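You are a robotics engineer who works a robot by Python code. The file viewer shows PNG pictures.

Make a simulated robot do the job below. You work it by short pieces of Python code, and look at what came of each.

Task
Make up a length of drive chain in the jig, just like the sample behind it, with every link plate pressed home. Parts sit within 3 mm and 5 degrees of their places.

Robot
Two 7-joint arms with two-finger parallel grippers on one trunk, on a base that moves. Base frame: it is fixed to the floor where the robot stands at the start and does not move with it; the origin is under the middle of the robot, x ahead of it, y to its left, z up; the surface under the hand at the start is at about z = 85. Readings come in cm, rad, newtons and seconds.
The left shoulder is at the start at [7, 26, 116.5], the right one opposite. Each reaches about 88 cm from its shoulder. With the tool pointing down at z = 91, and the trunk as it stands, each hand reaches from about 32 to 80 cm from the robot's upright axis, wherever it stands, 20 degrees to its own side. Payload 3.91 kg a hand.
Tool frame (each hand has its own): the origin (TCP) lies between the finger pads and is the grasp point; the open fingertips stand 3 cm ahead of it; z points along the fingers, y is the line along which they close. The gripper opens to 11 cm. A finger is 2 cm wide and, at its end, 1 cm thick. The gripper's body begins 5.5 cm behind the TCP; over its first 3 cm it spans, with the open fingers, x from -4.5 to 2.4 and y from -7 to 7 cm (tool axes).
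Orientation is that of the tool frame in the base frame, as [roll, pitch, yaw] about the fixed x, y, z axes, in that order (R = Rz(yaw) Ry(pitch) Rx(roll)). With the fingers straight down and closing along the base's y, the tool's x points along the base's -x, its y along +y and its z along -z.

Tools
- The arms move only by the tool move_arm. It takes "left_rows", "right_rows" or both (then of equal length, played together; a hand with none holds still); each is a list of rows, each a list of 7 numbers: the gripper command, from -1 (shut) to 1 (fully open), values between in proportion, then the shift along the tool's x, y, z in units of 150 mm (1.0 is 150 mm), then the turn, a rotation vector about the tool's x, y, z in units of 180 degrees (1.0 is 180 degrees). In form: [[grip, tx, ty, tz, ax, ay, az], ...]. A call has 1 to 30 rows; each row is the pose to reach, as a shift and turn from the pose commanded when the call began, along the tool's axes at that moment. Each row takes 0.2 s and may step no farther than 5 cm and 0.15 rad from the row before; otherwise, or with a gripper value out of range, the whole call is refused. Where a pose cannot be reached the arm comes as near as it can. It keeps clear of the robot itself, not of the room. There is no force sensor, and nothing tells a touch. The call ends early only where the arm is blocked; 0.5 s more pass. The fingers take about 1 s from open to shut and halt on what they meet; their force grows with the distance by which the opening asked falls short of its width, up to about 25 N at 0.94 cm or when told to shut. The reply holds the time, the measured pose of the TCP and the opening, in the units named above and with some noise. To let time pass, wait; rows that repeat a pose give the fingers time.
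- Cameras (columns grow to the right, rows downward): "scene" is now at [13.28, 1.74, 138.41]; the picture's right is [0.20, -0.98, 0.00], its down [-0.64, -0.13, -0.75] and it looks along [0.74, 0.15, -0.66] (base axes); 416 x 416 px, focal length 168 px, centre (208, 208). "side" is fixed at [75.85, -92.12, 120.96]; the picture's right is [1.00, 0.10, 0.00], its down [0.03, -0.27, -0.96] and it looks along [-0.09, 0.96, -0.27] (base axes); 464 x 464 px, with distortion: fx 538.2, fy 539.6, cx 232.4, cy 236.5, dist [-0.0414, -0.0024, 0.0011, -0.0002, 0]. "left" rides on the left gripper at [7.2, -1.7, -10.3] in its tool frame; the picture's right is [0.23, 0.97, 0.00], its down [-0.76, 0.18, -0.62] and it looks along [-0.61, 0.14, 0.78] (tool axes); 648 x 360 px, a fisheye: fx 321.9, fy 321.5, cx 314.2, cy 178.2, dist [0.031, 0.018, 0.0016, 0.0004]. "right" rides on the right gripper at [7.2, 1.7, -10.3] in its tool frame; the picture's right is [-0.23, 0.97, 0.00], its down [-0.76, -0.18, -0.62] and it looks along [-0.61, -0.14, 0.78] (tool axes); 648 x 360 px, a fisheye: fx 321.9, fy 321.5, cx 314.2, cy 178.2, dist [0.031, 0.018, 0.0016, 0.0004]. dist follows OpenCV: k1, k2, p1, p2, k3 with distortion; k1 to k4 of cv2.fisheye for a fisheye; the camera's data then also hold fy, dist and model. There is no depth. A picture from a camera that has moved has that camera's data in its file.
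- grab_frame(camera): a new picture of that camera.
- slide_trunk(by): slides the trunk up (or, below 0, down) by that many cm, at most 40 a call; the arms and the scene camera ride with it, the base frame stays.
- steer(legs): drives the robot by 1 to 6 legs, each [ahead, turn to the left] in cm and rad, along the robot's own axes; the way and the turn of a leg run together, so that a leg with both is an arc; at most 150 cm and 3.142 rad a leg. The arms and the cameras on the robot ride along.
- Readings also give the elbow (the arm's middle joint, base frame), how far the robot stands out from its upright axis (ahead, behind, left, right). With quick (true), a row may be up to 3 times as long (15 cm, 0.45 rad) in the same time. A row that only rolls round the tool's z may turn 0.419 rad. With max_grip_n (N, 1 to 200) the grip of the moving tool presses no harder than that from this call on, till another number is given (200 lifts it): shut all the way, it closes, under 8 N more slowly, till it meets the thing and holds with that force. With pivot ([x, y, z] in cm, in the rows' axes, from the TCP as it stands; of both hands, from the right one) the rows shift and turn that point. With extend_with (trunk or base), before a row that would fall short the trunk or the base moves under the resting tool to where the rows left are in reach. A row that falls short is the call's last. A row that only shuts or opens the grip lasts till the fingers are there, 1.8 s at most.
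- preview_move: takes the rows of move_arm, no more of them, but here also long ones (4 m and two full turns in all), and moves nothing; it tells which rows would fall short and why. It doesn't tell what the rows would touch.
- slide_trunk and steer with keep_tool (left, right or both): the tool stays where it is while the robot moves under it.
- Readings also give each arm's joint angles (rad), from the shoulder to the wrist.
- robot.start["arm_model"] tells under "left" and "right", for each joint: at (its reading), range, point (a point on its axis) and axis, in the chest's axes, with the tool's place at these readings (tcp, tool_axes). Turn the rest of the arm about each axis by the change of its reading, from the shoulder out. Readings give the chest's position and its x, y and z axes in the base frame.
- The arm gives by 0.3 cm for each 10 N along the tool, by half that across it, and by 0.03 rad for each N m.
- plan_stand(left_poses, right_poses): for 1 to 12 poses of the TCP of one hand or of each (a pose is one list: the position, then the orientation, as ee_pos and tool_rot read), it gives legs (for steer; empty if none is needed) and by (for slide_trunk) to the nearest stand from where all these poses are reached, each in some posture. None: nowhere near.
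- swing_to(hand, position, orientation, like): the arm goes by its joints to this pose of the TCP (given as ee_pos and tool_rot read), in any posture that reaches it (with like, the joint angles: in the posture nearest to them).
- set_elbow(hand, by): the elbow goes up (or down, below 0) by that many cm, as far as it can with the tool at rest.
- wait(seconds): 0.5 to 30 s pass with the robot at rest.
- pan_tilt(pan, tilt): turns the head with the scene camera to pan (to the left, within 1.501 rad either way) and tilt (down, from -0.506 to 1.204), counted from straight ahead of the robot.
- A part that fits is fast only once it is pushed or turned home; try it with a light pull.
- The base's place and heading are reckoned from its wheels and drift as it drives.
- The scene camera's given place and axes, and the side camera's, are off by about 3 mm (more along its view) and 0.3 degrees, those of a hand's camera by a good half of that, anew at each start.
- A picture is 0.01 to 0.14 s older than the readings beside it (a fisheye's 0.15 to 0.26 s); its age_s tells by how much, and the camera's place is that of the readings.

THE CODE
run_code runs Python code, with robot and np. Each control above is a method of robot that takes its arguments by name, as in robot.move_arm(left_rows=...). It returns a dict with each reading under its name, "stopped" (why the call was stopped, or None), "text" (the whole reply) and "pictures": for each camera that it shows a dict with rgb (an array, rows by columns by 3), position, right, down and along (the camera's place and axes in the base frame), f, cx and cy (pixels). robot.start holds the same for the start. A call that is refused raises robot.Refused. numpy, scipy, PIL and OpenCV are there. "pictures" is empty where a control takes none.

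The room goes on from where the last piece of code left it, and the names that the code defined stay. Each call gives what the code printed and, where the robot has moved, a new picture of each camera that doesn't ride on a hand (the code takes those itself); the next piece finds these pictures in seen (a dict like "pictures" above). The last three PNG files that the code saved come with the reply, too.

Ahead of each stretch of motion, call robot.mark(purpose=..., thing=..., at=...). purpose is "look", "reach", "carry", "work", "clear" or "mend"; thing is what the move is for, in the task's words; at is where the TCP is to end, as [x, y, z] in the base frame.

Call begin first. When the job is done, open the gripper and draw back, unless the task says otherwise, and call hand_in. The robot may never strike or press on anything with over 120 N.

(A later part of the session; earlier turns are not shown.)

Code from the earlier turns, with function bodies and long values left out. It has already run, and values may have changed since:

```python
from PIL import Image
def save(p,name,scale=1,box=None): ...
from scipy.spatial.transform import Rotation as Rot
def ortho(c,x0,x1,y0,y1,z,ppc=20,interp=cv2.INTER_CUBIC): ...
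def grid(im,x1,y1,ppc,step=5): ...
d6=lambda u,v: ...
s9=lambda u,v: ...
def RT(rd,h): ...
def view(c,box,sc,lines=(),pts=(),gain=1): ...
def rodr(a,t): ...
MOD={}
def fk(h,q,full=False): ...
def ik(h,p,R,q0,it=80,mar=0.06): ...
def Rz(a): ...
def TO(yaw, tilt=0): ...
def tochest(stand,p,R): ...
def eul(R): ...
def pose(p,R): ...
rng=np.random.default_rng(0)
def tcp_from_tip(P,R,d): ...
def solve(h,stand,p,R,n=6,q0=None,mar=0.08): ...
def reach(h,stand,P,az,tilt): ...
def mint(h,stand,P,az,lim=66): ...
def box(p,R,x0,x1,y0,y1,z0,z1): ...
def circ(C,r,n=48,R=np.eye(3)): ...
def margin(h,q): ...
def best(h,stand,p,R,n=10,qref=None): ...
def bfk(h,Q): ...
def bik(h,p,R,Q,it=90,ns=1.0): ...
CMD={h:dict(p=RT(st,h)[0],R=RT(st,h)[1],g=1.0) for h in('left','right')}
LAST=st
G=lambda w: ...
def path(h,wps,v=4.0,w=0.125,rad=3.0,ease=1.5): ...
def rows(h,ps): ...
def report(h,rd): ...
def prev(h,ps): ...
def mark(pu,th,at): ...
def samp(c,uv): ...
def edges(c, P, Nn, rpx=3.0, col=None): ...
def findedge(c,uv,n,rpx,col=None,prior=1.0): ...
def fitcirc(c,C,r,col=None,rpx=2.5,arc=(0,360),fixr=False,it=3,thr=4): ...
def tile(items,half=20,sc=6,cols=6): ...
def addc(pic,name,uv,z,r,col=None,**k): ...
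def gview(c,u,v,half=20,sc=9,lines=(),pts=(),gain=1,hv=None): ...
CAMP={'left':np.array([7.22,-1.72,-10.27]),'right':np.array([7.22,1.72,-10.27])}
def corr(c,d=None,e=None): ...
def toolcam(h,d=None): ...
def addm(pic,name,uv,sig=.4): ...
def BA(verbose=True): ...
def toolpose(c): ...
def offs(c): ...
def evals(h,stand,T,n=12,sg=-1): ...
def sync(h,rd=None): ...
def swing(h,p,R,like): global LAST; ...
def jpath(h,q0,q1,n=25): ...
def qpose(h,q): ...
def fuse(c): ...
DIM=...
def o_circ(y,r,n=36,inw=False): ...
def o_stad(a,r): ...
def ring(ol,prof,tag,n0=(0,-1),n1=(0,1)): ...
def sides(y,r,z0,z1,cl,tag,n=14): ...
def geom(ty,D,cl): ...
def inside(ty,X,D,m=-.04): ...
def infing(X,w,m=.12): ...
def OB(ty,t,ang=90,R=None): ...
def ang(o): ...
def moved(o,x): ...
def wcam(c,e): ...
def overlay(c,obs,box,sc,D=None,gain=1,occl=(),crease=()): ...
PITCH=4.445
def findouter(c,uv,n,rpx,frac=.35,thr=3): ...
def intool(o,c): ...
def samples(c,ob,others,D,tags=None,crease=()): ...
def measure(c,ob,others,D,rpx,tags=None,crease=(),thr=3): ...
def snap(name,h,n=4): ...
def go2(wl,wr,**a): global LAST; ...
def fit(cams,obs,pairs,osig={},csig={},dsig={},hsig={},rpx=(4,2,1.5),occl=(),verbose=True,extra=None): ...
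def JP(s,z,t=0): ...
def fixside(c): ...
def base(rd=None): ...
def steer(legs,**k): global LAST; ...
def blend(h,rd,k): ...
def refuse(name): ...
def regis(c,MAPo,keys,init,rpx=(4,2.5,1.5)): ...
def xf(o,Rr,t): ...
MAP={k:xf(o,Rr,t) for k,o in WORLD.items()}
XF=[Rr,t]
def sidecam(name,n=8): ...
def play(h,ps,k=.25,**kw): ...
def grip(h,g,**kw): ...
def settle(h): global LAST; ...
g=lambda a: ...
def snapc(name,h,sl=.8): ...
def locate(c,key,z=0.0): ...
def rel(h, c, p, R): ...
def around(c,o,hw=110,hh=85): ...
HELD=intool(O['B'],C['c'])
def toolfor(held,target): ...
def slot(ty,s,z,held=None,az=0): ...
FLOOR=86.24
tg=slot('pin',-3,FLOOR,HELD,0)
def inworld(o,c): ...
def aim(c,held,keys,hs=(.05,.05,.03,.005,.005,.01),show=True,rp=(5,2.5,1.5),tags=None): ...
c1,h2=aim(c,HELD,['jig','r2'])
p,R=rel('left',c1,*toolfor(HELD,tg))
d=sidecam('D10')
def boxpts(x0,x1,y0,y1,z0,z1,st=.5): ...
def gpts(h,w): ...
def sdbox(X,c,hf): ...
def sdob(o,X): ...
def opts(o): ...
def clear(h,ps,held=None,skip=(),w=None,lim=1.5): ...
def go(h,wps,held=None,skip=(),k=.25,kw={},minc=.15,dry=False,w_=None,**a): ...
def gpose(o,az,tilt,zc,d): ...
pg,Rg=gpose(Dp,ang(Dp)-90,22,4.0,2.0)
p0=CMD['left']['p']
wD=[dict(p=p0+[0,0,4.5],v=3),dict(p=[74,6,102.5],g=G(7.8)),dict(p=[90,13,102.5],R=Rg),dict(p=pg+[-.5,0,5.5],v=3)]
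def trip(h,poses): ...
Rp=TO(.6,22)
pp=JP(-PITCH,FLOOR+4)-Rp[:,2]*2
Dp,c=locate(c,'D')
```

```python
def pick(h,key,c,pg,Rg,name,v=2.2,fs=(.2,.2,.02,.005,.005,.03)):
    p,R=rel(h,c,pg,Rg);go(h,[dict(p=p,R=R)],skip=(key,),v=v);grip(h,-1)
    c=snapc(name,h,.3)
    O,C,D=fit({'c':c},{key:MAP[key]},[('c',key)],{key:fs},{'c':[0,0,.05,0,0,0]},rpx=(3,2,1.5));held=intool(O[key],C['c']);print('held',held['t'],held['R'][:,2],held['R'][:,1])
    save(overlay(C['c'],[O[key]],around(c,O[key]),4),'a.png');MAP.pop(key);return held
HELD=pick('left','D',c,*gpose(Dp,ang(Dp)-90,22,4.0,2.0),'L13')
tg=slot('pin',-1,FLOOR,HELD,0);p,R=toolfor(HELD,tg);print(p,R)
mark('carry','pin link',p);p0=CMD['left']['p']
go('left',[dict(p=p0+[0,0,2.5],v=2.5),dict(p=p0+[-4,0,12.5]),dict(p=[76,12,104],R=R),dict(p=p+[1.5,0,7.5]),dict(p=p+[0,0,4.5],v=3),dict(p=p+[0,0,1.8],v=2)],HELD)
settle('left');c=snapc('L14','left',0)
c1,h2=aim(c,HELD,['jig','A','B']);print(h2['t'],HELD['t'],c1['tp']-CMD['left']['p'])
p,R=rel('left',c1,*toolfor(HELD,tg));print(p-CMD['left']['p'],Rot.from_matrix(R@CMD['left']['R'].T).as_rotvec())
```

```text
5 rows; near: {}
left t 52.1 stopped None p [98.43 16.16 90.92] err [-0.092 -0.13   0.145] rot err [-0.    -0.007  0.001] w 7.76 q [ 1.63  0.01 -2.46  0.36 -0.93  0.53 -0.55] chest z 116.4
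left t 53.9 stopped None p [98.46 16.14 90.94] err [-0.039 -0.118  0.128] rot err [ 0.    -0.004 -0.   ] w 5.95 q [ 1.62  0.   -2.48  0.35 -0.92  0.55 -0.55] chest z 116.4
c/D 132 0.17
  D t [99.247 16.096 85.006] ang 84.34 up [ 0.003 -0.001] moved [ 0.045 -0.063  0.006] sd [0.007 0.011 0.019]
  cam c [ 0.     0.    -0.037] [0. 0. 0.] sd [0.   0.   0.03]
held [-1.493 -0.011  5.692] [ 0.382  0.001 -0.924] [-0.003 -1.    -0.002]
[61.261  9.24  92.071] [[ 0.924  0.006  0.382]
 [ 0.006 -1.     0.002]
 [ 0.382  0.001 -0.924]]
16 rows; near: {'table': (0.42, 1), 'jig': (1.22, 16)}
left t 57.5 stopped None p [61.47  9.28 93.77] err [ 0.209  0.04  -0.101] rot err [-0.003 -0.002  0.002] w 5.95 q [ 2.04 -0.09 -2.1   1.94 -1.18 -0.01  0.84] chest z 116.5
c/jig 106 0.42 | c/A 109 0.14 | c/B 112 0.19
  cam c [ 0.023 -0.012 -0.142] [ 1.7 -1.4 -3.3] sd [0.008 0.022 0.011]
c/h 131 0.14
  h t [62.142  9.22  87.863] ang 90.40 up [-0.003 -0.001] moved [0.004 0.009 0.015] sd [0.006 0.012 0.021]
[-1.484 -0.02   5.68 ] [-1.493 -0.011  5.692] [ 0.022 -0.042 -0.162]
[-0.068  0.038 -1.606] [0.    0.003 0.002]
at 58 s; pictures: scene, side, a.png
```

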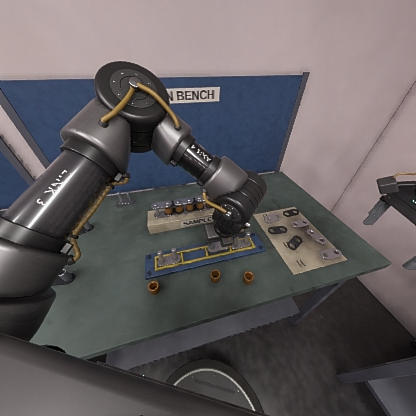

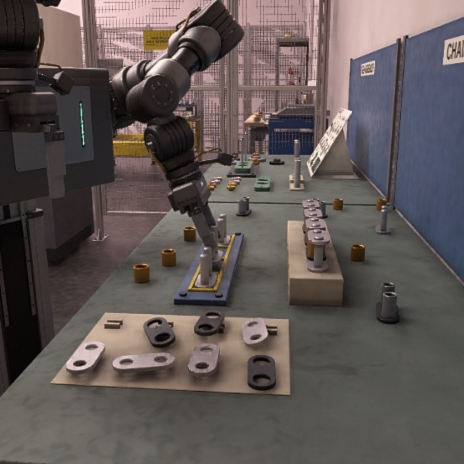

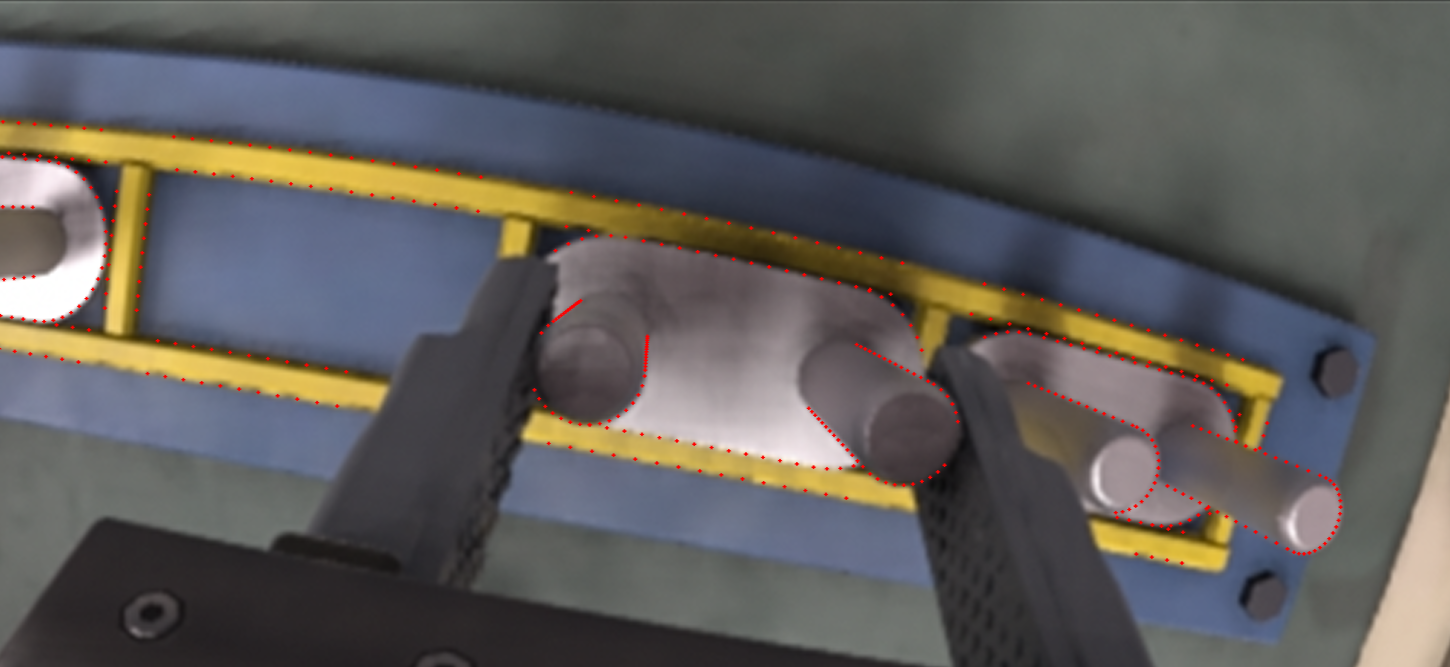

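```python
go('left',[dict(p=p,R=R)],HELD,('jig',),v=.7,k=0)
c=snapc('L15','left',.4);save(view(c,(170,50,520,210),4),'b.png')
mark('clear','pin link',p+[0,0,5]);grip('left',G(7.0));MAP['D']=tg
Cp=MAP['C'];pg,Rg=gpose(Cp,ang(Cp)-90,24,4.0,2.0)
mark('reach','pin link',pg);p0=CMD['left']['p']
Rp=TO(.6,24);pp=JP(PITCH,FLOOR+4)-Rp[:,2]*2
print(trip('left',[(p0+[0,0,4.5],CMD['left']['R']),([90,42,101],Rg),(pg+[0,0,5],Rg),(pg,Rg),(pg+[-2,0,8],Rg),(pp+[6,10,10],Rp),(pp,Rp)]))
go('left',[dict(p=p0+[-.5,0,5],v=3),dict(p=[72,27,102],g=G(7.8)),dict(p=[90,42,101.5],R=Rg),dict(p=pg+[-.5,0,5.5],v=3)])
c=snapc('L16','left');Cp,c=locate(c,'C');save(overlay(c,[Cp],around(c,Cp),4),'a.png')
```

```text
4 rows; near: {'B': (0.88, 4), 'table': (1.4, 4)}
left t 59.2 stopped None p [61.35  9.21 92.15] err [ 0.111 -0.072 -0.083] rot err [0.    0.001 0.   ] w 5.95 q [ 2.   -0.1  -2.12  1.93 -1.18 -0.04  0.85] chest z 116.5
left t 60.0 stopped None p [61.42  9.2  92.26] err [ 0.181 -0.082  0.027] rot err [-0.002  0.001 -0.   ] w 6.97 q [ 2.   -0.1  -2.12  1.92 -1.18 -0.04  0.84] chest z 116.5
every row is in reach
19 rows; near: {'B': (0.82, 1), 'D': (0.44, 2)}
left t 64.3 stopped None p [100.24  45.55  96.28] err [ 0.084 -0.129 -0.047] rot err [-0.004  0.004 -0.005] w 7.76 q [ 1.88  0.8  -2.15  1.04 -1.    0.15 -0.99] chest z 116.58
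c/C 164 0.20
  C t [101.352  45.522  85.   ] ang 80.66 up [0. 0.] moved [-0.106 -0.015  0.   ] sd [0.005 0.007 0.   ]
  cam c [ 0.     0.    -0.004] [0. 0. 0.] sd [0.    0.    0.035]
at 64 s; pictures: scene, side, b.png, a.png
```

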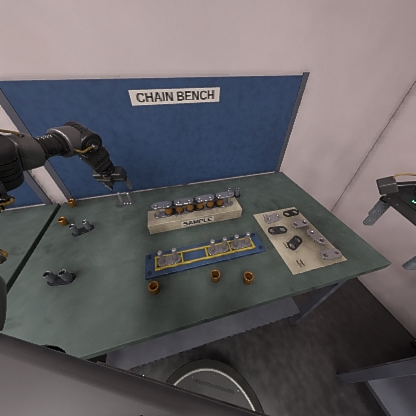

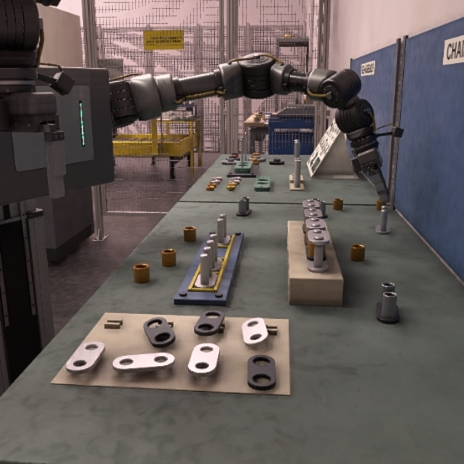

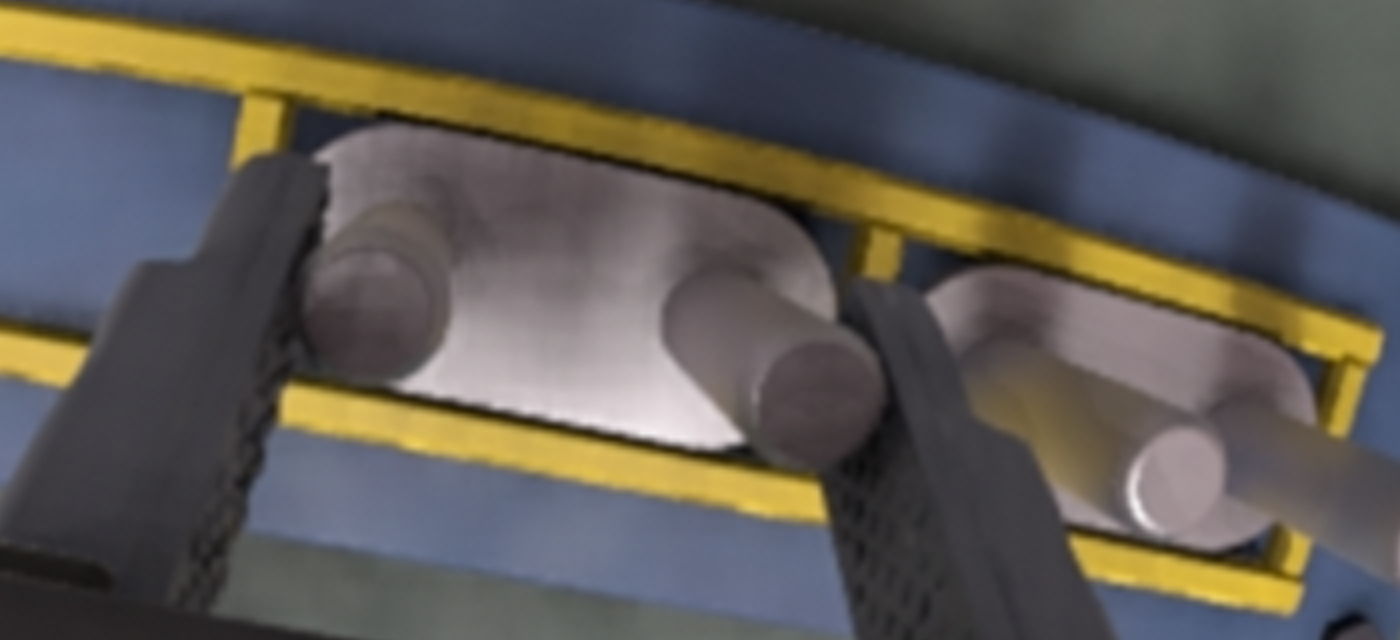

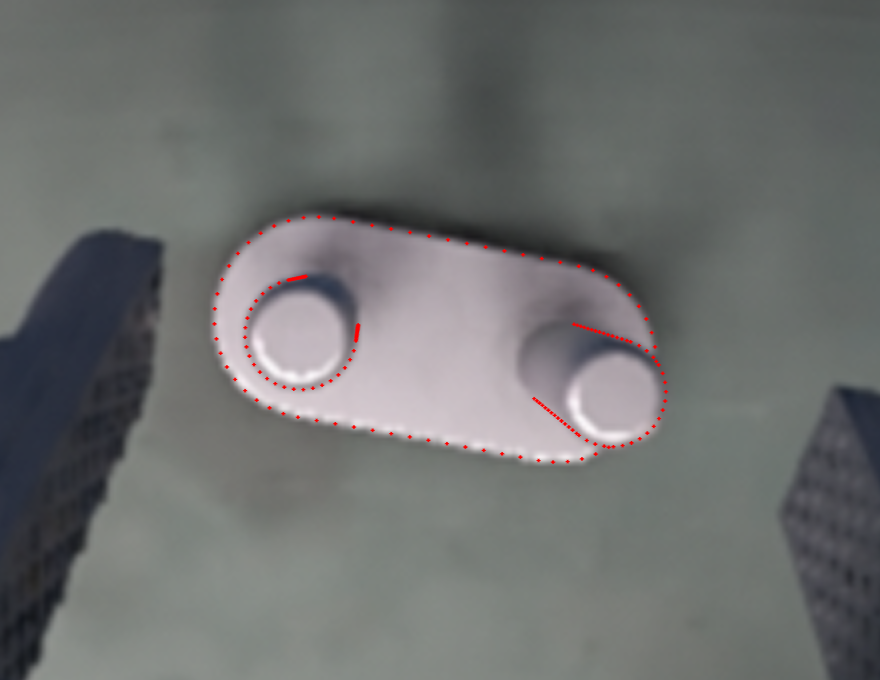

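```python
def aim(c,held,keys,hs=(.05,.05,.03,.005,.005,.01),free=(),fs=.05,rp=(5,2.5,1.5),tags=None,box=(60,0,560,230),upd=True):
    ob={k:MAP[k] for k in keys};hw=inworld(held,c);hw['m']=.15
    O,C,D=fit({'c':c},ob,[('c',k) for k in keys],{k:[fs,fs,0,0,0,.008 if ob[k]['ty']!='rol' else 0] for k in free},csig={'c':[.2,.2,.1,.003,.003,.005]},rpx=rp,occl=[hw]);c1=C['c']
    if upd: MAP.update({k:O[k] for k in free})
    hw=inworld(held,c1);O2,_,_=fit({'c':c1},{'h':hw},[('c','h',tags)],{'h':hs},rpx=(2,1.5,1.5),occl=list(O.values()));h2=intool(O2['h'],c1)
    save(overlay(c1,list(O.values())+[O2['h']],box,1450/(box[2]-box[0])),'a.png');print('held now',h2['t'],'was',held['t'],'tool-cmd',c1['tp']-CMD[c['hand']]['p'])
    return c1,h2
def delta(h,p,R): print('delta',p-CMD[h]['p'],Rot.from_matrix(R@CMD[h]['R'].T).as_rotvec())
HELD=pick('left','C',c,*gpose(Cp,ang(Cp)-90,24,4.0,2.0),'L17')
tg=slot('pin',1,FLOOR,HELD,0);p,R=toolfor(HELD,tg)
mark('carry','pin link',p);p0=CMD['left']['p']
go('left',[dict(p=p0+[0,0,2.5],v=2.5),dict(p=p0+[-9,-3,10]),dict(p=[76,32,104],R=R),dict(p=p+[2,1,8.5]),dict(p=p+[0,0,5],v=3),dict(p=p+[0,0,1.8],v=2)],HELD)
settle('left');c=snapc('L18','left',0)
c1,h2=aim(c,HELD,['jig','A','B','D'],free=('A','B','D'))
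p,R=rel('left',c1,*toolfor(HELD,tg));delta('left',p,R)
```

```text
4 rows; near: {}
left t 65.5 stopped None p [100.69  45.79  90.84] err [ 0.17   0.05  -0.016] rot err [ 0.002  0.004 -0.005] w 7.76 q [ 1.77  0.8  -2.14  1.01 -0.91  0.12 -0.98] chest z 116.58
left t 66.6 stopped None p [100.66  45.77  90.79] err [ 0.098  0.017 -0.062] rot err [0.003 0.002 0.003] w 5.98 q [ 1.77  0.8  -2.14  1.01 -0.91  0.11 -0.97] chest z 116.58
c/C 133 0.14
  C t [101.343  45.634  85.003] ang 80.43 up [ 0.002 -0.004] moved [-0.008  0.113  0.003] sd [0.006 0.011 0.019]
  cam c [ 0.     0.    -0.019] [0. 0. 0.] sd [0.   0.   0.03]
held [-1.66  -0.002  5.595] [ 0.408 -0.001 -0.913] [ 0.006 -1.     0.003]
18 rows; near: {'table': (0.48, 1), 'sample': (0.98, 8), 'jig': (1.22, 18), 'A': (1.49, 18)}
left t 70.7 stopped None p [61.26 18.23 93.75] err [ 0.066  0.107 -0.075] rot err [ 0.002 -0.003 -0.001] w 5.98 q [ 2.08  0.04 -2.14  2.26 -1.2  -0.14  1.  ] chest z 116.37
c/jig 106 0.36 | c/A 133 0.15 | c/B 127 0.17 | c/D 113 0.20
  A t [61.845 26.988 86.268] ang 90.51 up [0. 0.] moved [-0.03   0.014  0.   ] sd [0.01  0.023 0.   ]
  B t [62.19   0.325 86.24 ] ang -89.27 up [0. 0.] moved [ 0.045 -0.037  0.   ] sd [0.012 0.031 0.   ]
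  D t [62.082  9.263 86.24 ] ang 90.41 up [0. 0.] moved [0.028 0.011 0.   ] sd [0.009 0.027 0.   ]
  cam c [-0.008 -0.024 -0.024] [-0.1 -1.9 -1.1] sd [0.011 0.026 0.017]
c/h 137 0.23
  h t [62.007 18.198 87.988] ang 90.19 up [-0.005 -0.003] moved [ 0.005 -0.     0.008] sd [0.006 0.013 0.022]
held now [-1.651 -0.002  5.59 ] was [-1.66  -0.002  5.595] tool-cmd [-0.008  0.008 -0.035]
delta [-0.014 -0.052 -1.737] [-0.001  0.004  0.004]
at 71 s; pictures: scene, side, a.png
```

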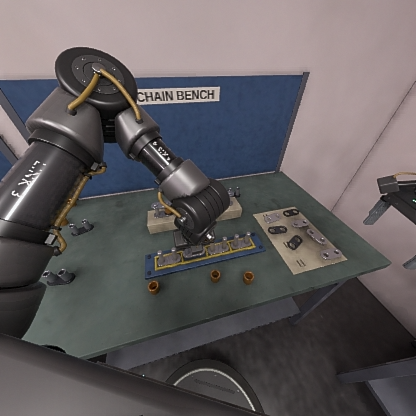

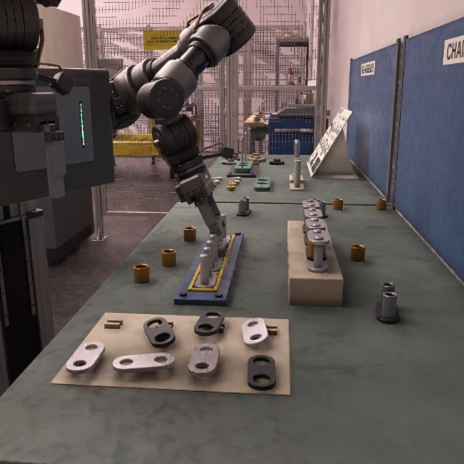

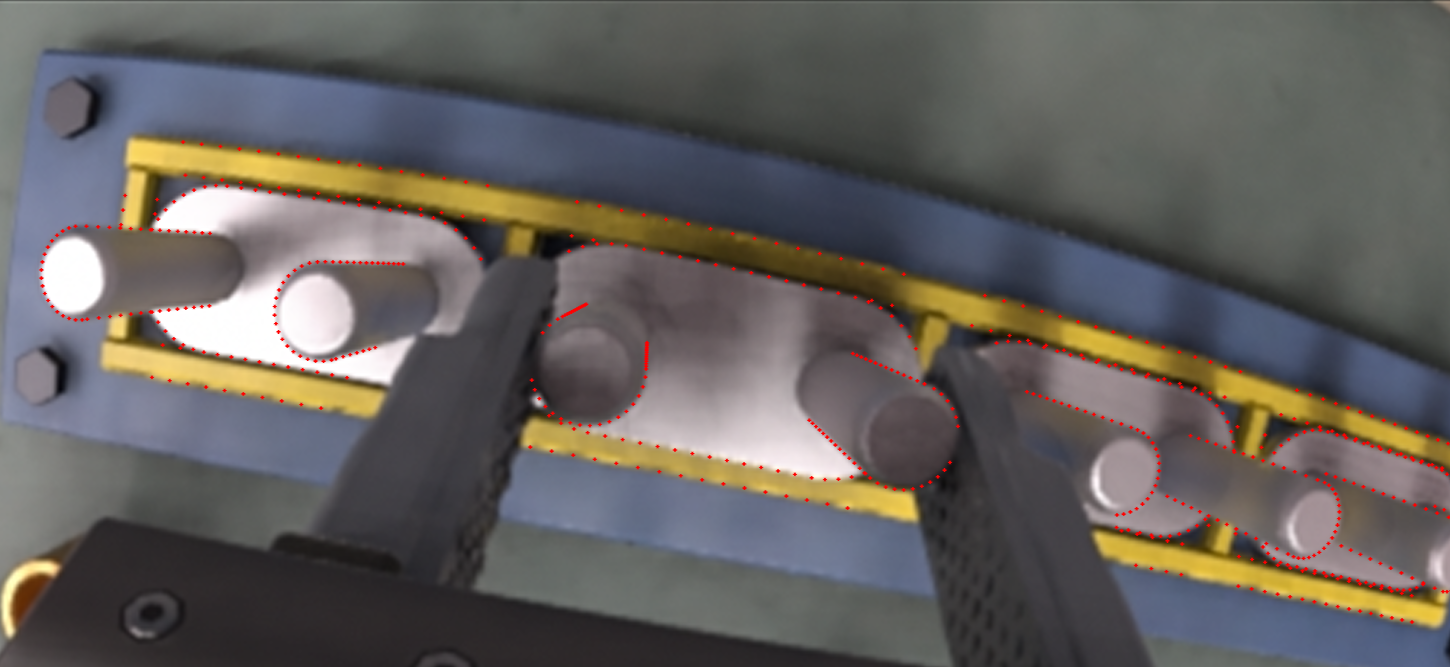

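```python
go('left',[dict(p=p,R=R)],HELD,('jig',),v=.7,k=0)
mark('clear','pin link',p+[0,0,5]);grip('left',G(7.0));MAP['C']=tg
c=snapc('L19','left',.4)
ks=['jig','A','C','D','B'];O,C,D=fit({'c':c},{k:MAP[k] for k in ks},[('c',k) for k in ks],{k:[.08,.08,.03,.005,.005,.01] if k=='C' else [.03,.03,0,0,0,.005] for k in ks[1:]},{'c':[.2,.2,.1,.003,.003,.005]},rpx=(4,2,1.5))
save(overlay(C['c'],list(O.values()),(60,0,560,230),2.9),'b.png')
def upright(o,z=None): return dict(o,R=Rz(ang(o)-90),t=np.r_[o['t'][:2],o['t'][2] if z is None else z])
for k in ks[1:]: MAP[k]=upright(O[k],86.25)
b=MAP['b'];pg,Rg=gpose(b,ang(b)-90,22,2.9,2.0)
mark('reach','bush link',pg);p0=CMD['left']['p']
Rp=TO(.6,22);pp=JP(0,FLOOR+3.4)-Rp[:,2]*2
print(trip('left',[(p0+[0,0,4.5],CMD['left']['R']),([76,48,100],Rg),(pg+[0,0,5],Rg),(pg,Rg),(pg+[-2,0,8],Rg),(pp+[6,15,10],Rp),(pp+[0,0,7],Rp),(pp,Rp)]))
go('left',[dict(p=p0+[-.5,0,5.5],v=3),dict(p=[69,36,100],g=G(8.3)),dict(p=[80,55,97.5],R=Rg),dict(p=pg+[-.5,0,5],v=3)])
c=snapc('L20','left');b,c=locate(c,'b');save(overlay(c,[b],around(c,b),5),'a.png')
```

```text
4 rows; near: {'A': (0.79, 3), 'D': (0.82, 4), 'table': (1.27, 4)}
left t 72.3 stopped None p [61.16 18.1  92.01] err [-0.042 -0.016 -0.05 ] rot err [ 0.002 -0.005  0.002] w 5.98 q [ 2.04  0.03 -2.16  2.24 -1.2  -0.18  1.01] chest z 116.38
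left t 72.8 stopped None p [61.19 18.09 92.  ] err [-0.012 -0.026 -0.06 ] rot err [-0.005 -0.004  0.003] w 6.94 q [ 2.04  0.03 -2.16  2.24 -1.2  -0.18  1.01] chest z 116.38
c/jig 99 0.25 | c/A 128 0.14 | c/C 152 0.16 | c/D 104 0.25 | c/B 129 0.15
  A t [61.833 26.989 86.268] ang 90.53 up [0. 0.] moved [-0.012  0.     0.   ] sd [0.009 0.018 0.   ]
  C t [61.984 18.1   86.252] ang 90.60 up [ 0.002 -0.004] moved [ 0.022 -0.041  0.012] sd [0.008 0.02  0.02 ]
  D t [62.082  9.275 86.24 ] ang 90.47 up [0. 0.] moved [0.    0.012 0.   ] sd [0.008 0.02  0.   ]
  B t [62.193  0.32  86.24 ] ang -89.25 up [0. 0.] moved [ 0.003 -0.006  0.   ] sd [0.01  0.023 0.   ]
  cam c [ 0.055 -0.009 -0.015] [ 0.7 -1.7  1.2] sd [0.008 0.02  0.013]
every row is in reach
17 rows; near: {'A': (0.7, 1), 'D': (0.7, 1), 'C': (0.47, 2)}
left t 76.7 stopped None p [84.76 60.92 94.58] err [ 0.174 -0.004 -0.174] rot err [ 0.002  0.003 -0.001] w 8.26 q [ 2.22  1.28 -2.31  1.73 -1.3  -0.21 -0.36] chest z 116.41
c/b 227 0.44
  b t [85.672 61.079 85.   ] ang 111.46 up [0. 0.] moved [-0.112 -0.117  0.   ] sd [0.005 0.006 0.   ]
  cam c [ 0.     0.    -0.081] [0. 0. 0.] sd [0.    0.    0.031]
at 77 s; pictures: scene, side, b.png, a.png
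```

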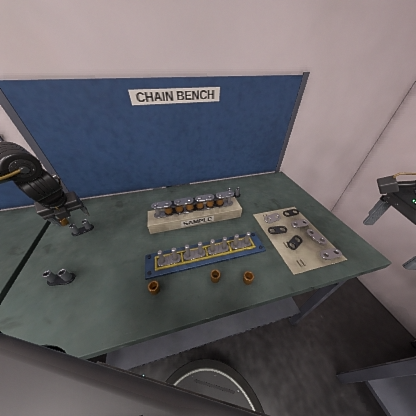

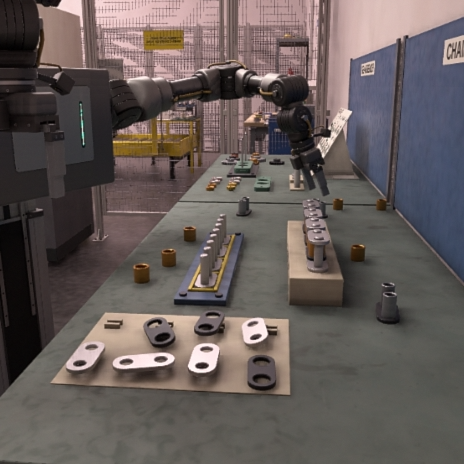

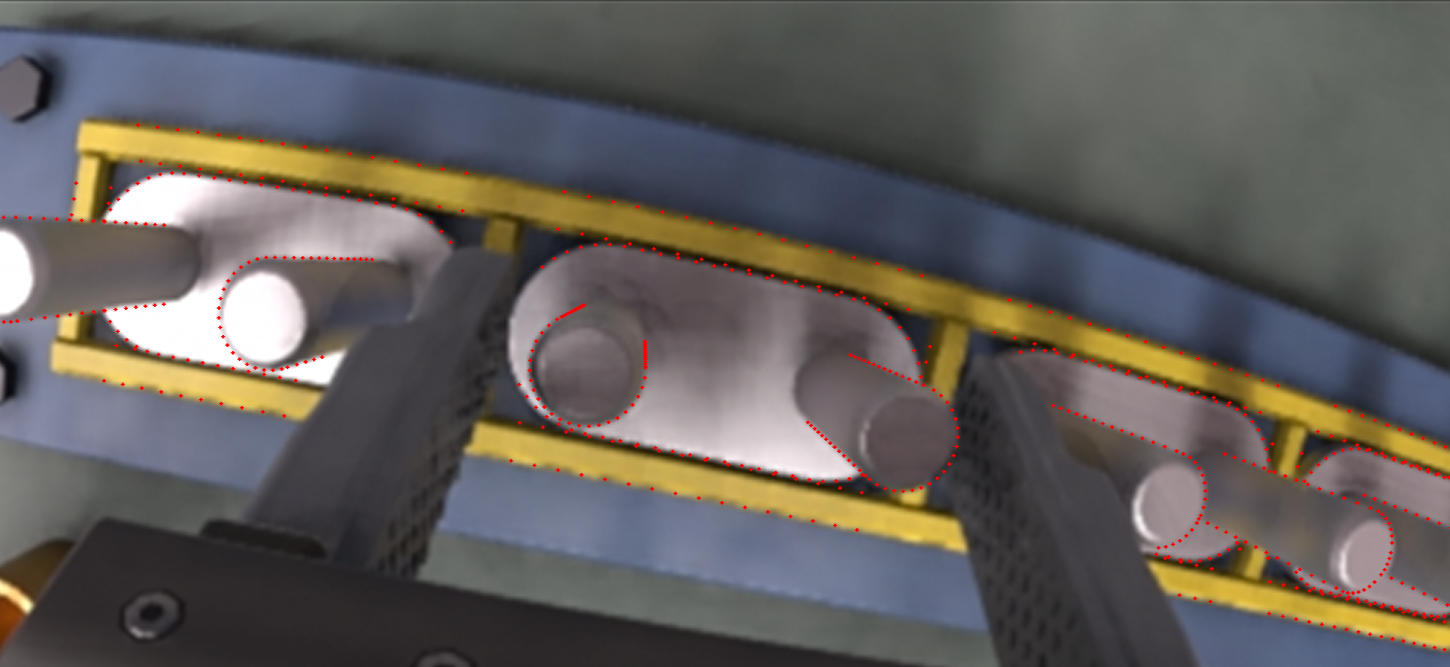

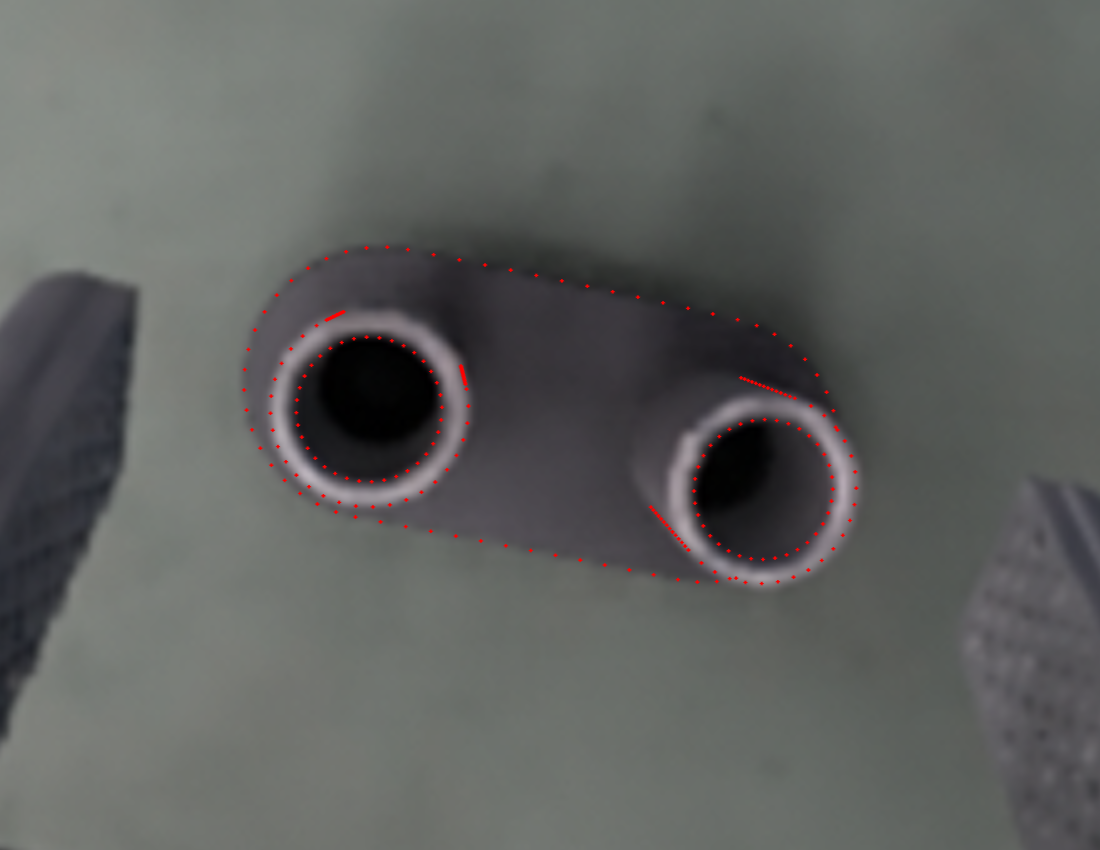

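```python
O,C,D=fit({'c':c},{'b':b},[('c','b')],{'b':[.1,.1,0,0,0,.02]},{'c':[0,0,.05,0,0,0]},dict(br=.05,bi=.08,bh=.05,pw=.03),rpx=(2,1.5));print()
DIM.update(br=D['br'],bi=D['bi']);b=MAP['b']=O['b']
HELD=pick('left','b',C['c'],*gpose(b,ang(b)-90,22,2.9,2.0),'L21')
Image.open('a.png').save('b.png')
def pins():
    P=[]
    for k in 'ACDB':
        o=MAP[k];P+=sorted([o['t']+o['R']@[0,s*PITCH/2,0] for s in(1,-1)],key=lambda a:-a[1])
    return P
def span(ty,i,z,held,az):
    P=pins();a,b=P[i],P[i+1];d=a-b;o=OB(ty,np.r_[(a+b)[:2]/2,z],np.degrees(np.arctan2(d[1],d[0])));R=toolfor(held,o)[1]
    if np.cos(np.arctan2(R[1,0],R[0,0])-np.radians(az))<0: o['R']=o['R']@Rz(180)
    print('pin spacing',np.linalg.norm(d[:2]));return o
ZB=86.25+.56
tg=span('bush',3,ZB,HELD,0);p,R=toolfor(HELD,tg)
mark('carry','bush link',p);p0=CMD['left']['p']
go('left',[dict(p=p0+[0,0,3],v=2.5),dict(p=p0+[-9,-12,9]),dict(p=p+[4,14,9.5],R=R),dict(p=p+[0,1,8]),dict(p=p+[0,0,6.1],v=2)],HELD)
settle('left');c=snapc('L22','left',0)
c1,h2=aim(c,HELD,['jig','A','C','D','B'],free=('A','B','C','D'),fs=.02)
p,R=rel('left',c1,*toolfor(HELD,span('bush',3,ZB,HELD,0)));delta('left',p,R)
```

```text
c/b 233 0.23
  b t [85.669 61.082 85.   ] ang 111.38 up [0. 0.] moved [-0.002  0.003  0.   ] sd [0.004 0.005 0.   ]
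  cam c [ 0.     0.    -0.019] [0. 0. 0.] sd [0.    0.    0.039]
  br=1.072(0.005)  bi=0.841(0.006)  bh=4.347(0.038)  pw=1.827(0.009)
4 rows; near: {}
left t 78.2 stopped None p [84.83 60.8  89.84] err [-0.096 -0.044 -0.078] rot err [ 0.003 -0.     0.002] w 8.26 q [ 2.01  1.29 -2.2   1.71 -1.22 -0.27 -0.37] chest z 116.25
left t 79.3 stopped None p [84.98 60.74 89.87] err [ 0.078 -0.093 -0.028] rot err [0.003 0.    0.002] w 6.56 q [ 2.01  1.29 -2.2   1.7  -1.22 -0.27 -0.37] chest z 116.25
c/b 207 0.36
  b t [85.708 61.068 85.001] ang 111.21 up [-0.002  0.003] moved [ 0.039 -0.014  0.001] sd [0.008 0.012 0.019]
  cam c [ 0.     0.    -0.005] [0. 0. 0.] sd [0.    0.    0.026]
held [-1.075  0.007  4.851] [ 0.375 -0.006 -0.927] [ 0.004 -1.     0.008]
pin spacing 4.380801540629464
18 rows; near: {'table': (0.38, 1), 'D': (1.24, 18), 'C': (1.24, 18)}
left t 83.4 stopped None p [61.12 13.57 97.96] err [-0.095 -0.08   0.15 ] rot err [ 0.002 -0.005 -0.   ] w 6.56 q [ 2.13  0.02 -2.04  2.1  -1.22  0.04  0.89] chest z 116.42
c/jig 91 0.22 | c/A 153 0.15 | c/C 60 0.22 | c/D 25 0.15 | c/B 136 0.20
  A t [61.852 27.017 86.25 ] ang 90.49 up [0. 0.] moved [0.02  0.028 0.   ] sd [0.009 0.014 0.   ]
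  B t [62.204  0.321 86.25 ] ang -89.28 up [0. 0.] moved [0.011 0.002 0.   ] sd [0.011 0.016 0.   ]
  C t [61.999 18.087 86.25 ] ang 90.71 up [0. 0.] moved [ 0.014 -0.013  0.   ] sd [0.009 0.015 0.   ]
  D t [62.085  9.266 86.25 ] ang 90.53 up [0. 0.] moved [ 0.003 -0.009  0.   ] sd [0.015 0.017 0.   ]
  cam c [ 0.005  0.07  -0.018] [ 0.3 -2.2  1.3] sd [0.015 0.022 0.016]
c/h 201 0.43
  h t [62.024 13.684 93.007] ang 90.73 up [-0.002 -0.003] moved [ 0.004 -0.004  0.   ] sd [0.007 0.011 0.019]
held now [-1.071  0.011  4.852] was [-1.075  0.007  4.851] tool-cmd [-0.007  0.018  0.027]
pin spacing 4.376704600909195
delta [ 0.053  0.002 -6.191] [-0.002  0.006 -0.005]
at 84 s; pictures: scene, side, b.png, a.png
```

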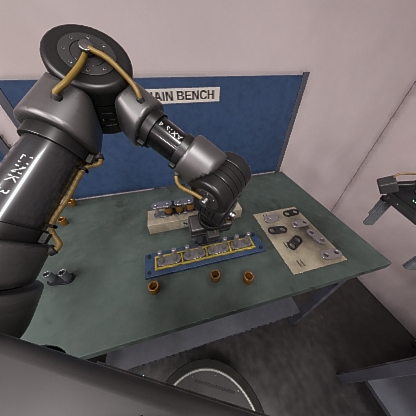

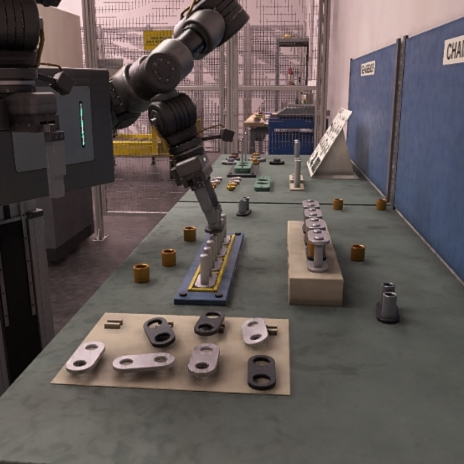

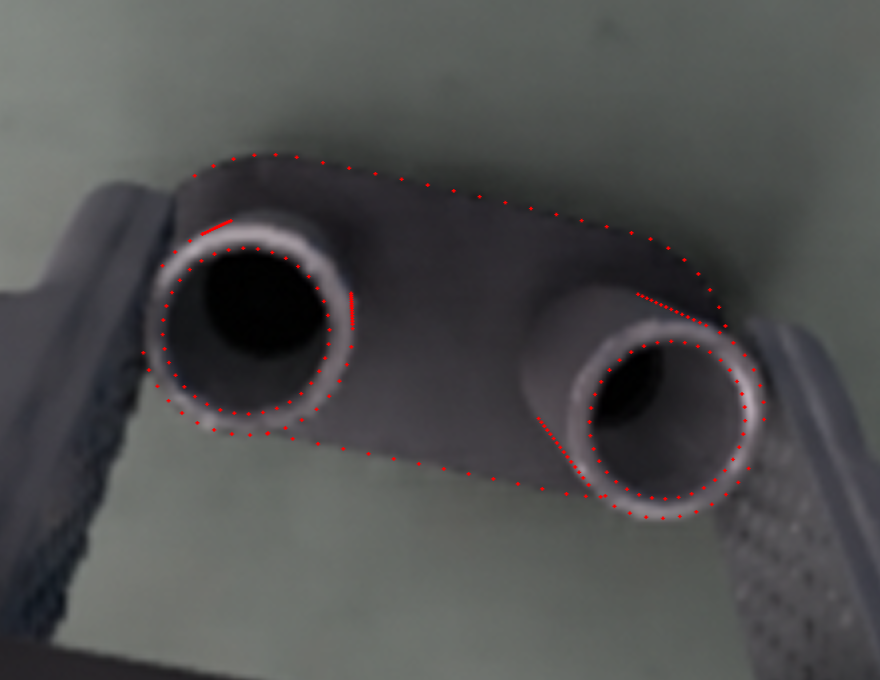

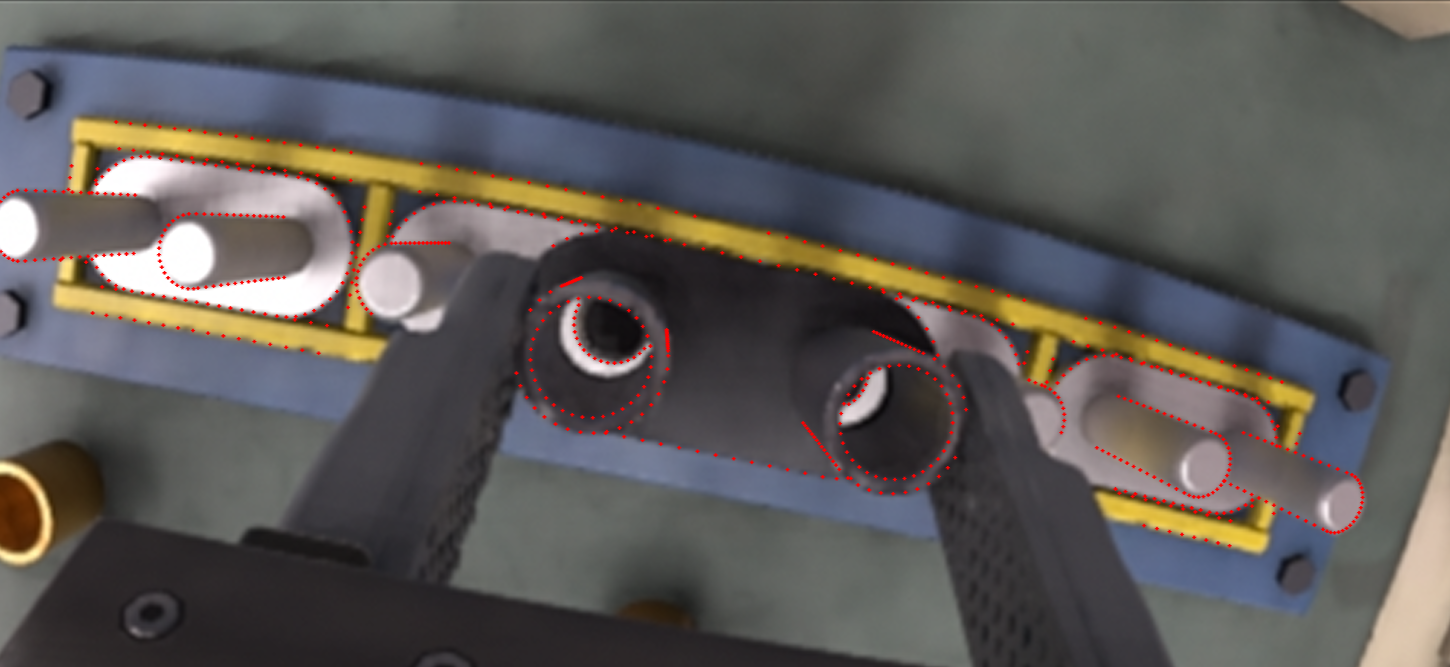

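```python
go('left',[dict(p=p+[0,0,5.75],R=R,v=.45),dict(p=p+[0,0,4.3],v=.5)],HELD,('C','D'),k=0)
c=snapc('L23','left',.5)
save(overlay(c,[inworld(HELD,c)],(200,50,440,200),5.5),'a.png')
```

```text
6 rows; near: {}
left t 85.4 stopped None p [61.35 13.62 95.98] err [ 0.118 -0.004 -0.003] rot err [-0.005  0.003 -0.002] w 6.56 q [ 2.09  0.02 -2.06  2.1  -1.21 -0.    0.88] chest z 116.42
at 85 s; pictures: scene, side, a.png
```

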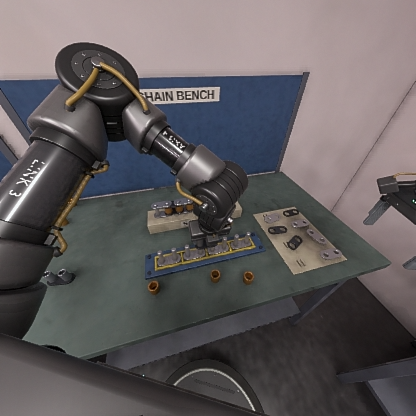

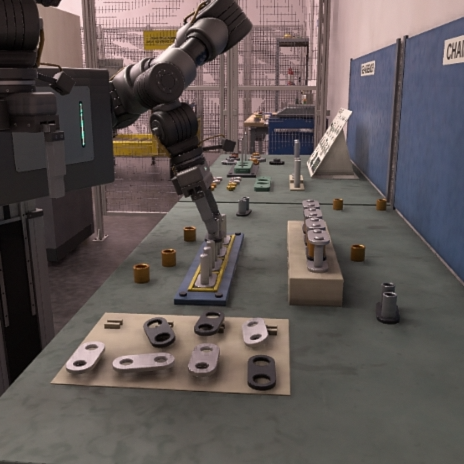

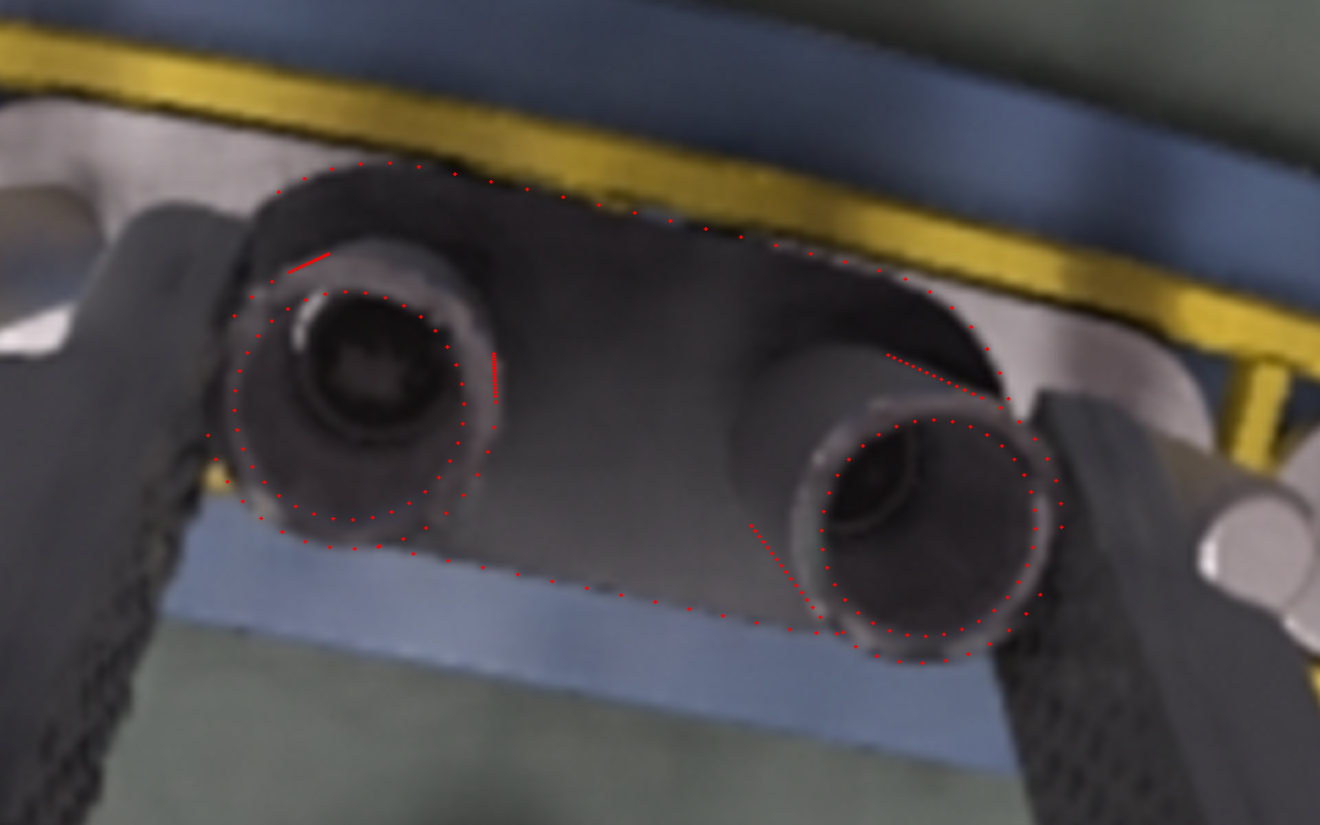

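```python
go('left',[dict(p=p+[0,0,.03],v=1.1)],HELD,('C','D','jig'),k=0)
mark('clear','bush link',p+[0,0,6]);grip('left',G(7.3));MAP['b']=span('bush',3,ZB,HELD,0)
c=snapc('L24','left',.4)
def check(c,ks,main,box=(60,0,560,230),zs=.15):
    O,C,D=fit({'c':c},{k:MAP[k] for k in ks},[('c',k) for k in ks],{k:([.08,.08,zs,.005,.005,.01] if k in main else [.03,.03,0,0,0,.005 if MAP[k]['ty']!='rol' else 0]) for k in ks if k!='jig'},{'c':[.2,.2,.1,.003,.003,.005]},rpx=(4,2,1.5),occl=[o for k,o in MAP.items() if k not in ks and k!='jig'])
    save(overlay(C['c'],list(O.values()),box,1450/(box[2]-box[0])),'b.png')
    for k in ks:
        if k!='jig': MAP[k]=upright(O[k],MAP[k]['t'][2])
    return O,C['c']
check(c,['jig','A','C','D','B','b'],['b'])
def stand(): 
    ch=LAST['chest position'];ax=LAST['chest axes'][0];return (ch[0],ch[1],np.degrees(np.arctan2(ax[1],ax[0])),ch[2])
def static(h,p,R,w,skip=(),held=None):
    sv=dict(CMD[h]);CMD[h].update(p=p+[0,0,4],R=R);r=clear(h,[(p+[0,0,2],R,G(w)),(p,R,G(w))],held,skip,w,3);CMD[h].update(sv);k=min(r,key=r.get) if r else None;return (k,r[k][0]) if r else None
def mg(h,poses,sg=-1):
    st_=stand();n=8;ps=[];Rs=[]
    for p,R in poses: pc,Rc=tochest(st_,p,R);ps+=[pc]*n;Rs+=[Rc]*n
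    Q0=np.tile([1.9,.5,sg*2.0,1.4,sg*1.0,.1,0],(len(ps),1))+rng.normal(0,[.2,.3,.2,.4,.2,.3,1.2],(len(ps),7));lo,hi=MOD[h]['rng'].T
    Q,e,P=bik(h,np.array(ps),np.array(Rs),np.clip(Q0,lo+.1,hi-.1));m=np.minimum(Q-lo,hi-Q).min(1);m[(e>.1)|(Q[:,2]*sg<.5)|(Q[:,1]>1.45)]=-1
    return m.reshape(-1,n).max(1)
r6=MAP['r6'];cs=[(az,t) for t in(26,30,34,38) for az in(-10,5,20,35,50)];ms=mg('left',[gpose(r6,az,t,2.0,2.2) for az,t in cs])
for (az,t),m in zip(cs,ms): print('r6',az,t,round(m,2),static('left',*gpose(r6,az,t,2.0,2.2),4.5,('r6',)))
ZR=ZB+.56;P=pins()
for i in(3,4):
    o=OB('rol',np.r_[P[i][:2],ZR]);cs=[(az,t) for t in(30,34) for az in(-45,-30,-15,0,15,45,70)];ms=mg('left',[gpose(o,az,t,2.0,2.2) for az,t in cs])
    for (az,t),m in zip(cs,ms): print(i,az,t,round(m,2),static('left',*gpose(o,az,t,2.0,2.2),3.5))
```

```text
6 rows; near: {}
left t 87.1 stopped None p [61.18 13.54 91.83] err [-0.052 -0.084  0.117] rot err [-0.005  0.003 -0.002] w 6.56 q [ 1.99 -0.   -2.11  2.07 -1.2  -0.1   0.9 ] chest z 116.42
left t 88.0 stopped None p [61.18 13.51 91.82] err [-0.052 -0.114  0.107] rot err [-0.005  0.003 -0.002] w 7.26 q [ 1.99 -0.01 -2.11  2.07 -1.2  -0.1   0.89] chest z 116.42
pin spacing 4.376704600909195
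c/jig 100 0.29 | c/A 113 0.13 | c/C 99 0.30 | c/D 76 0.28 | c/B 128 0.23 | c/b 167 0.39
  A t [61.829 27.039 86.25 ] ang 90.46 up [0. 0.] moved [-0.024  0.023  0.   ] sd [0.01  0.017 0.   ]
  C t [62.008 18.08  86.25 ] ang 90.92 up [0. 0.] moved [ 0.009 -0.007  0.   ] sd [0.008 0.016 0.   ]
  D t [62.087  9.262 86.25 ] ang 90.11 up [0. 0.] moved [ 0.003 -0.004  0.   ] sd [0.009 0.017 0.   ]
  B t [62.171  0.34  86.25 ] ang -89.30 up [0. 0.] moved [-0.033  0.019  0.   ] sd [0.01 0.02 0.  ]
  b t [62.075 13.63  86.807] ang 90.17 up [-0.004 -0.001] moved [ 0.029 -0.047 -0.003] sd [0.009 0.018 0.029]
  cam c [ 0.058  0.048 -0.062] [ 0.8 -0.4 -0.9] sd [0.008 0.016 0.012]
r6 -10 26 -1.0 ('post', -1.47)
r6 5 26 -1.0 ('post', -0.65)
r6 20 26 -1.0 ('post', -0.29)
r6 35 26 -1.0 ('post', -0.36)
r6 50 26 -1.0 ('board', 0.12)
r6 -10 30 0.15 ('post', -0.42)
r6 5 30 0.33 ('post', 0.29)
r6 20 30 0.31 ('post', 0.31)
r6 35 30 -1.0 ('post', 0.51)
r6 50 30 -1.0 ('board', 0.47)
r6 -10 34 0.38 ('post', 0.64)
r6 5 34 0.51 ('table', 0.78)
r6 20 34 0.5 ('table', 0.78)
r6 35 34 0.31 ('table', 0.78)
r6 50 34 -1.0 ('table', 0.78)
r6 -10 38 0.52 ('table', 0.75)
r6 5 38 0.67 ('table', 0.75)
r6 20 38 0.67 ('table', 0.75)
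r6 35 38 0.52 ('table', 0.75)
r6 50 38 -1.0 ('table', 0.75)
3 -45 30 0.16 ('C', -0.13)
3 -30 30 0.18 ('C', -0.41)
3 -15 30 0.23 ('C', 0.06)
3 0 30 0.27 ('b', 0.04)
3 15 30 0.23 ('b', -0.21)
3 45 30 0.18 ('D', -0.25)
3 70 30 0.17 ('D', 0.43)
3 -45 34 0.12 ('C', -0.33)
3 -30 34 0.15 ('C', -0.4)
3 -15 34 0.21 ('C', 0.06)
3 0 34 0.21 ('b', 0.03)
3 15 34 0.17 ('b', -0.21)
3 45 34 0.12 ('D', -0.39)
3 70 34 0.11 ('D', 0.13)
4 -45 30 0.29 ('C', -0.2)
4 -30 30 0.32 ('b', -0.56)
4 -15 30 0.3 ('b', -0.3)
4 0 30 0.22 ('b', 0.04)
4 15 30 0.17 ('D', 0.08)
4 45 30 0.1 ('D', -0.17)
4 70 30 0.07 ('D', 0.48)
4 -45 34 0.25 ('C', -0.35)
4 -30 34 0.28 ('b', -0.61)
4 -15 34 0.25 ('b', -0.31)
4 0 34 0.17 ('b', 0.02)
4 15 34 0.12 ('D', 0.08)
4 45 34 0.05 ('D', -0.33)
4 70 34 0.01 ('D', 0.19)
at 88 s; pictures: scene, side, b.png
```

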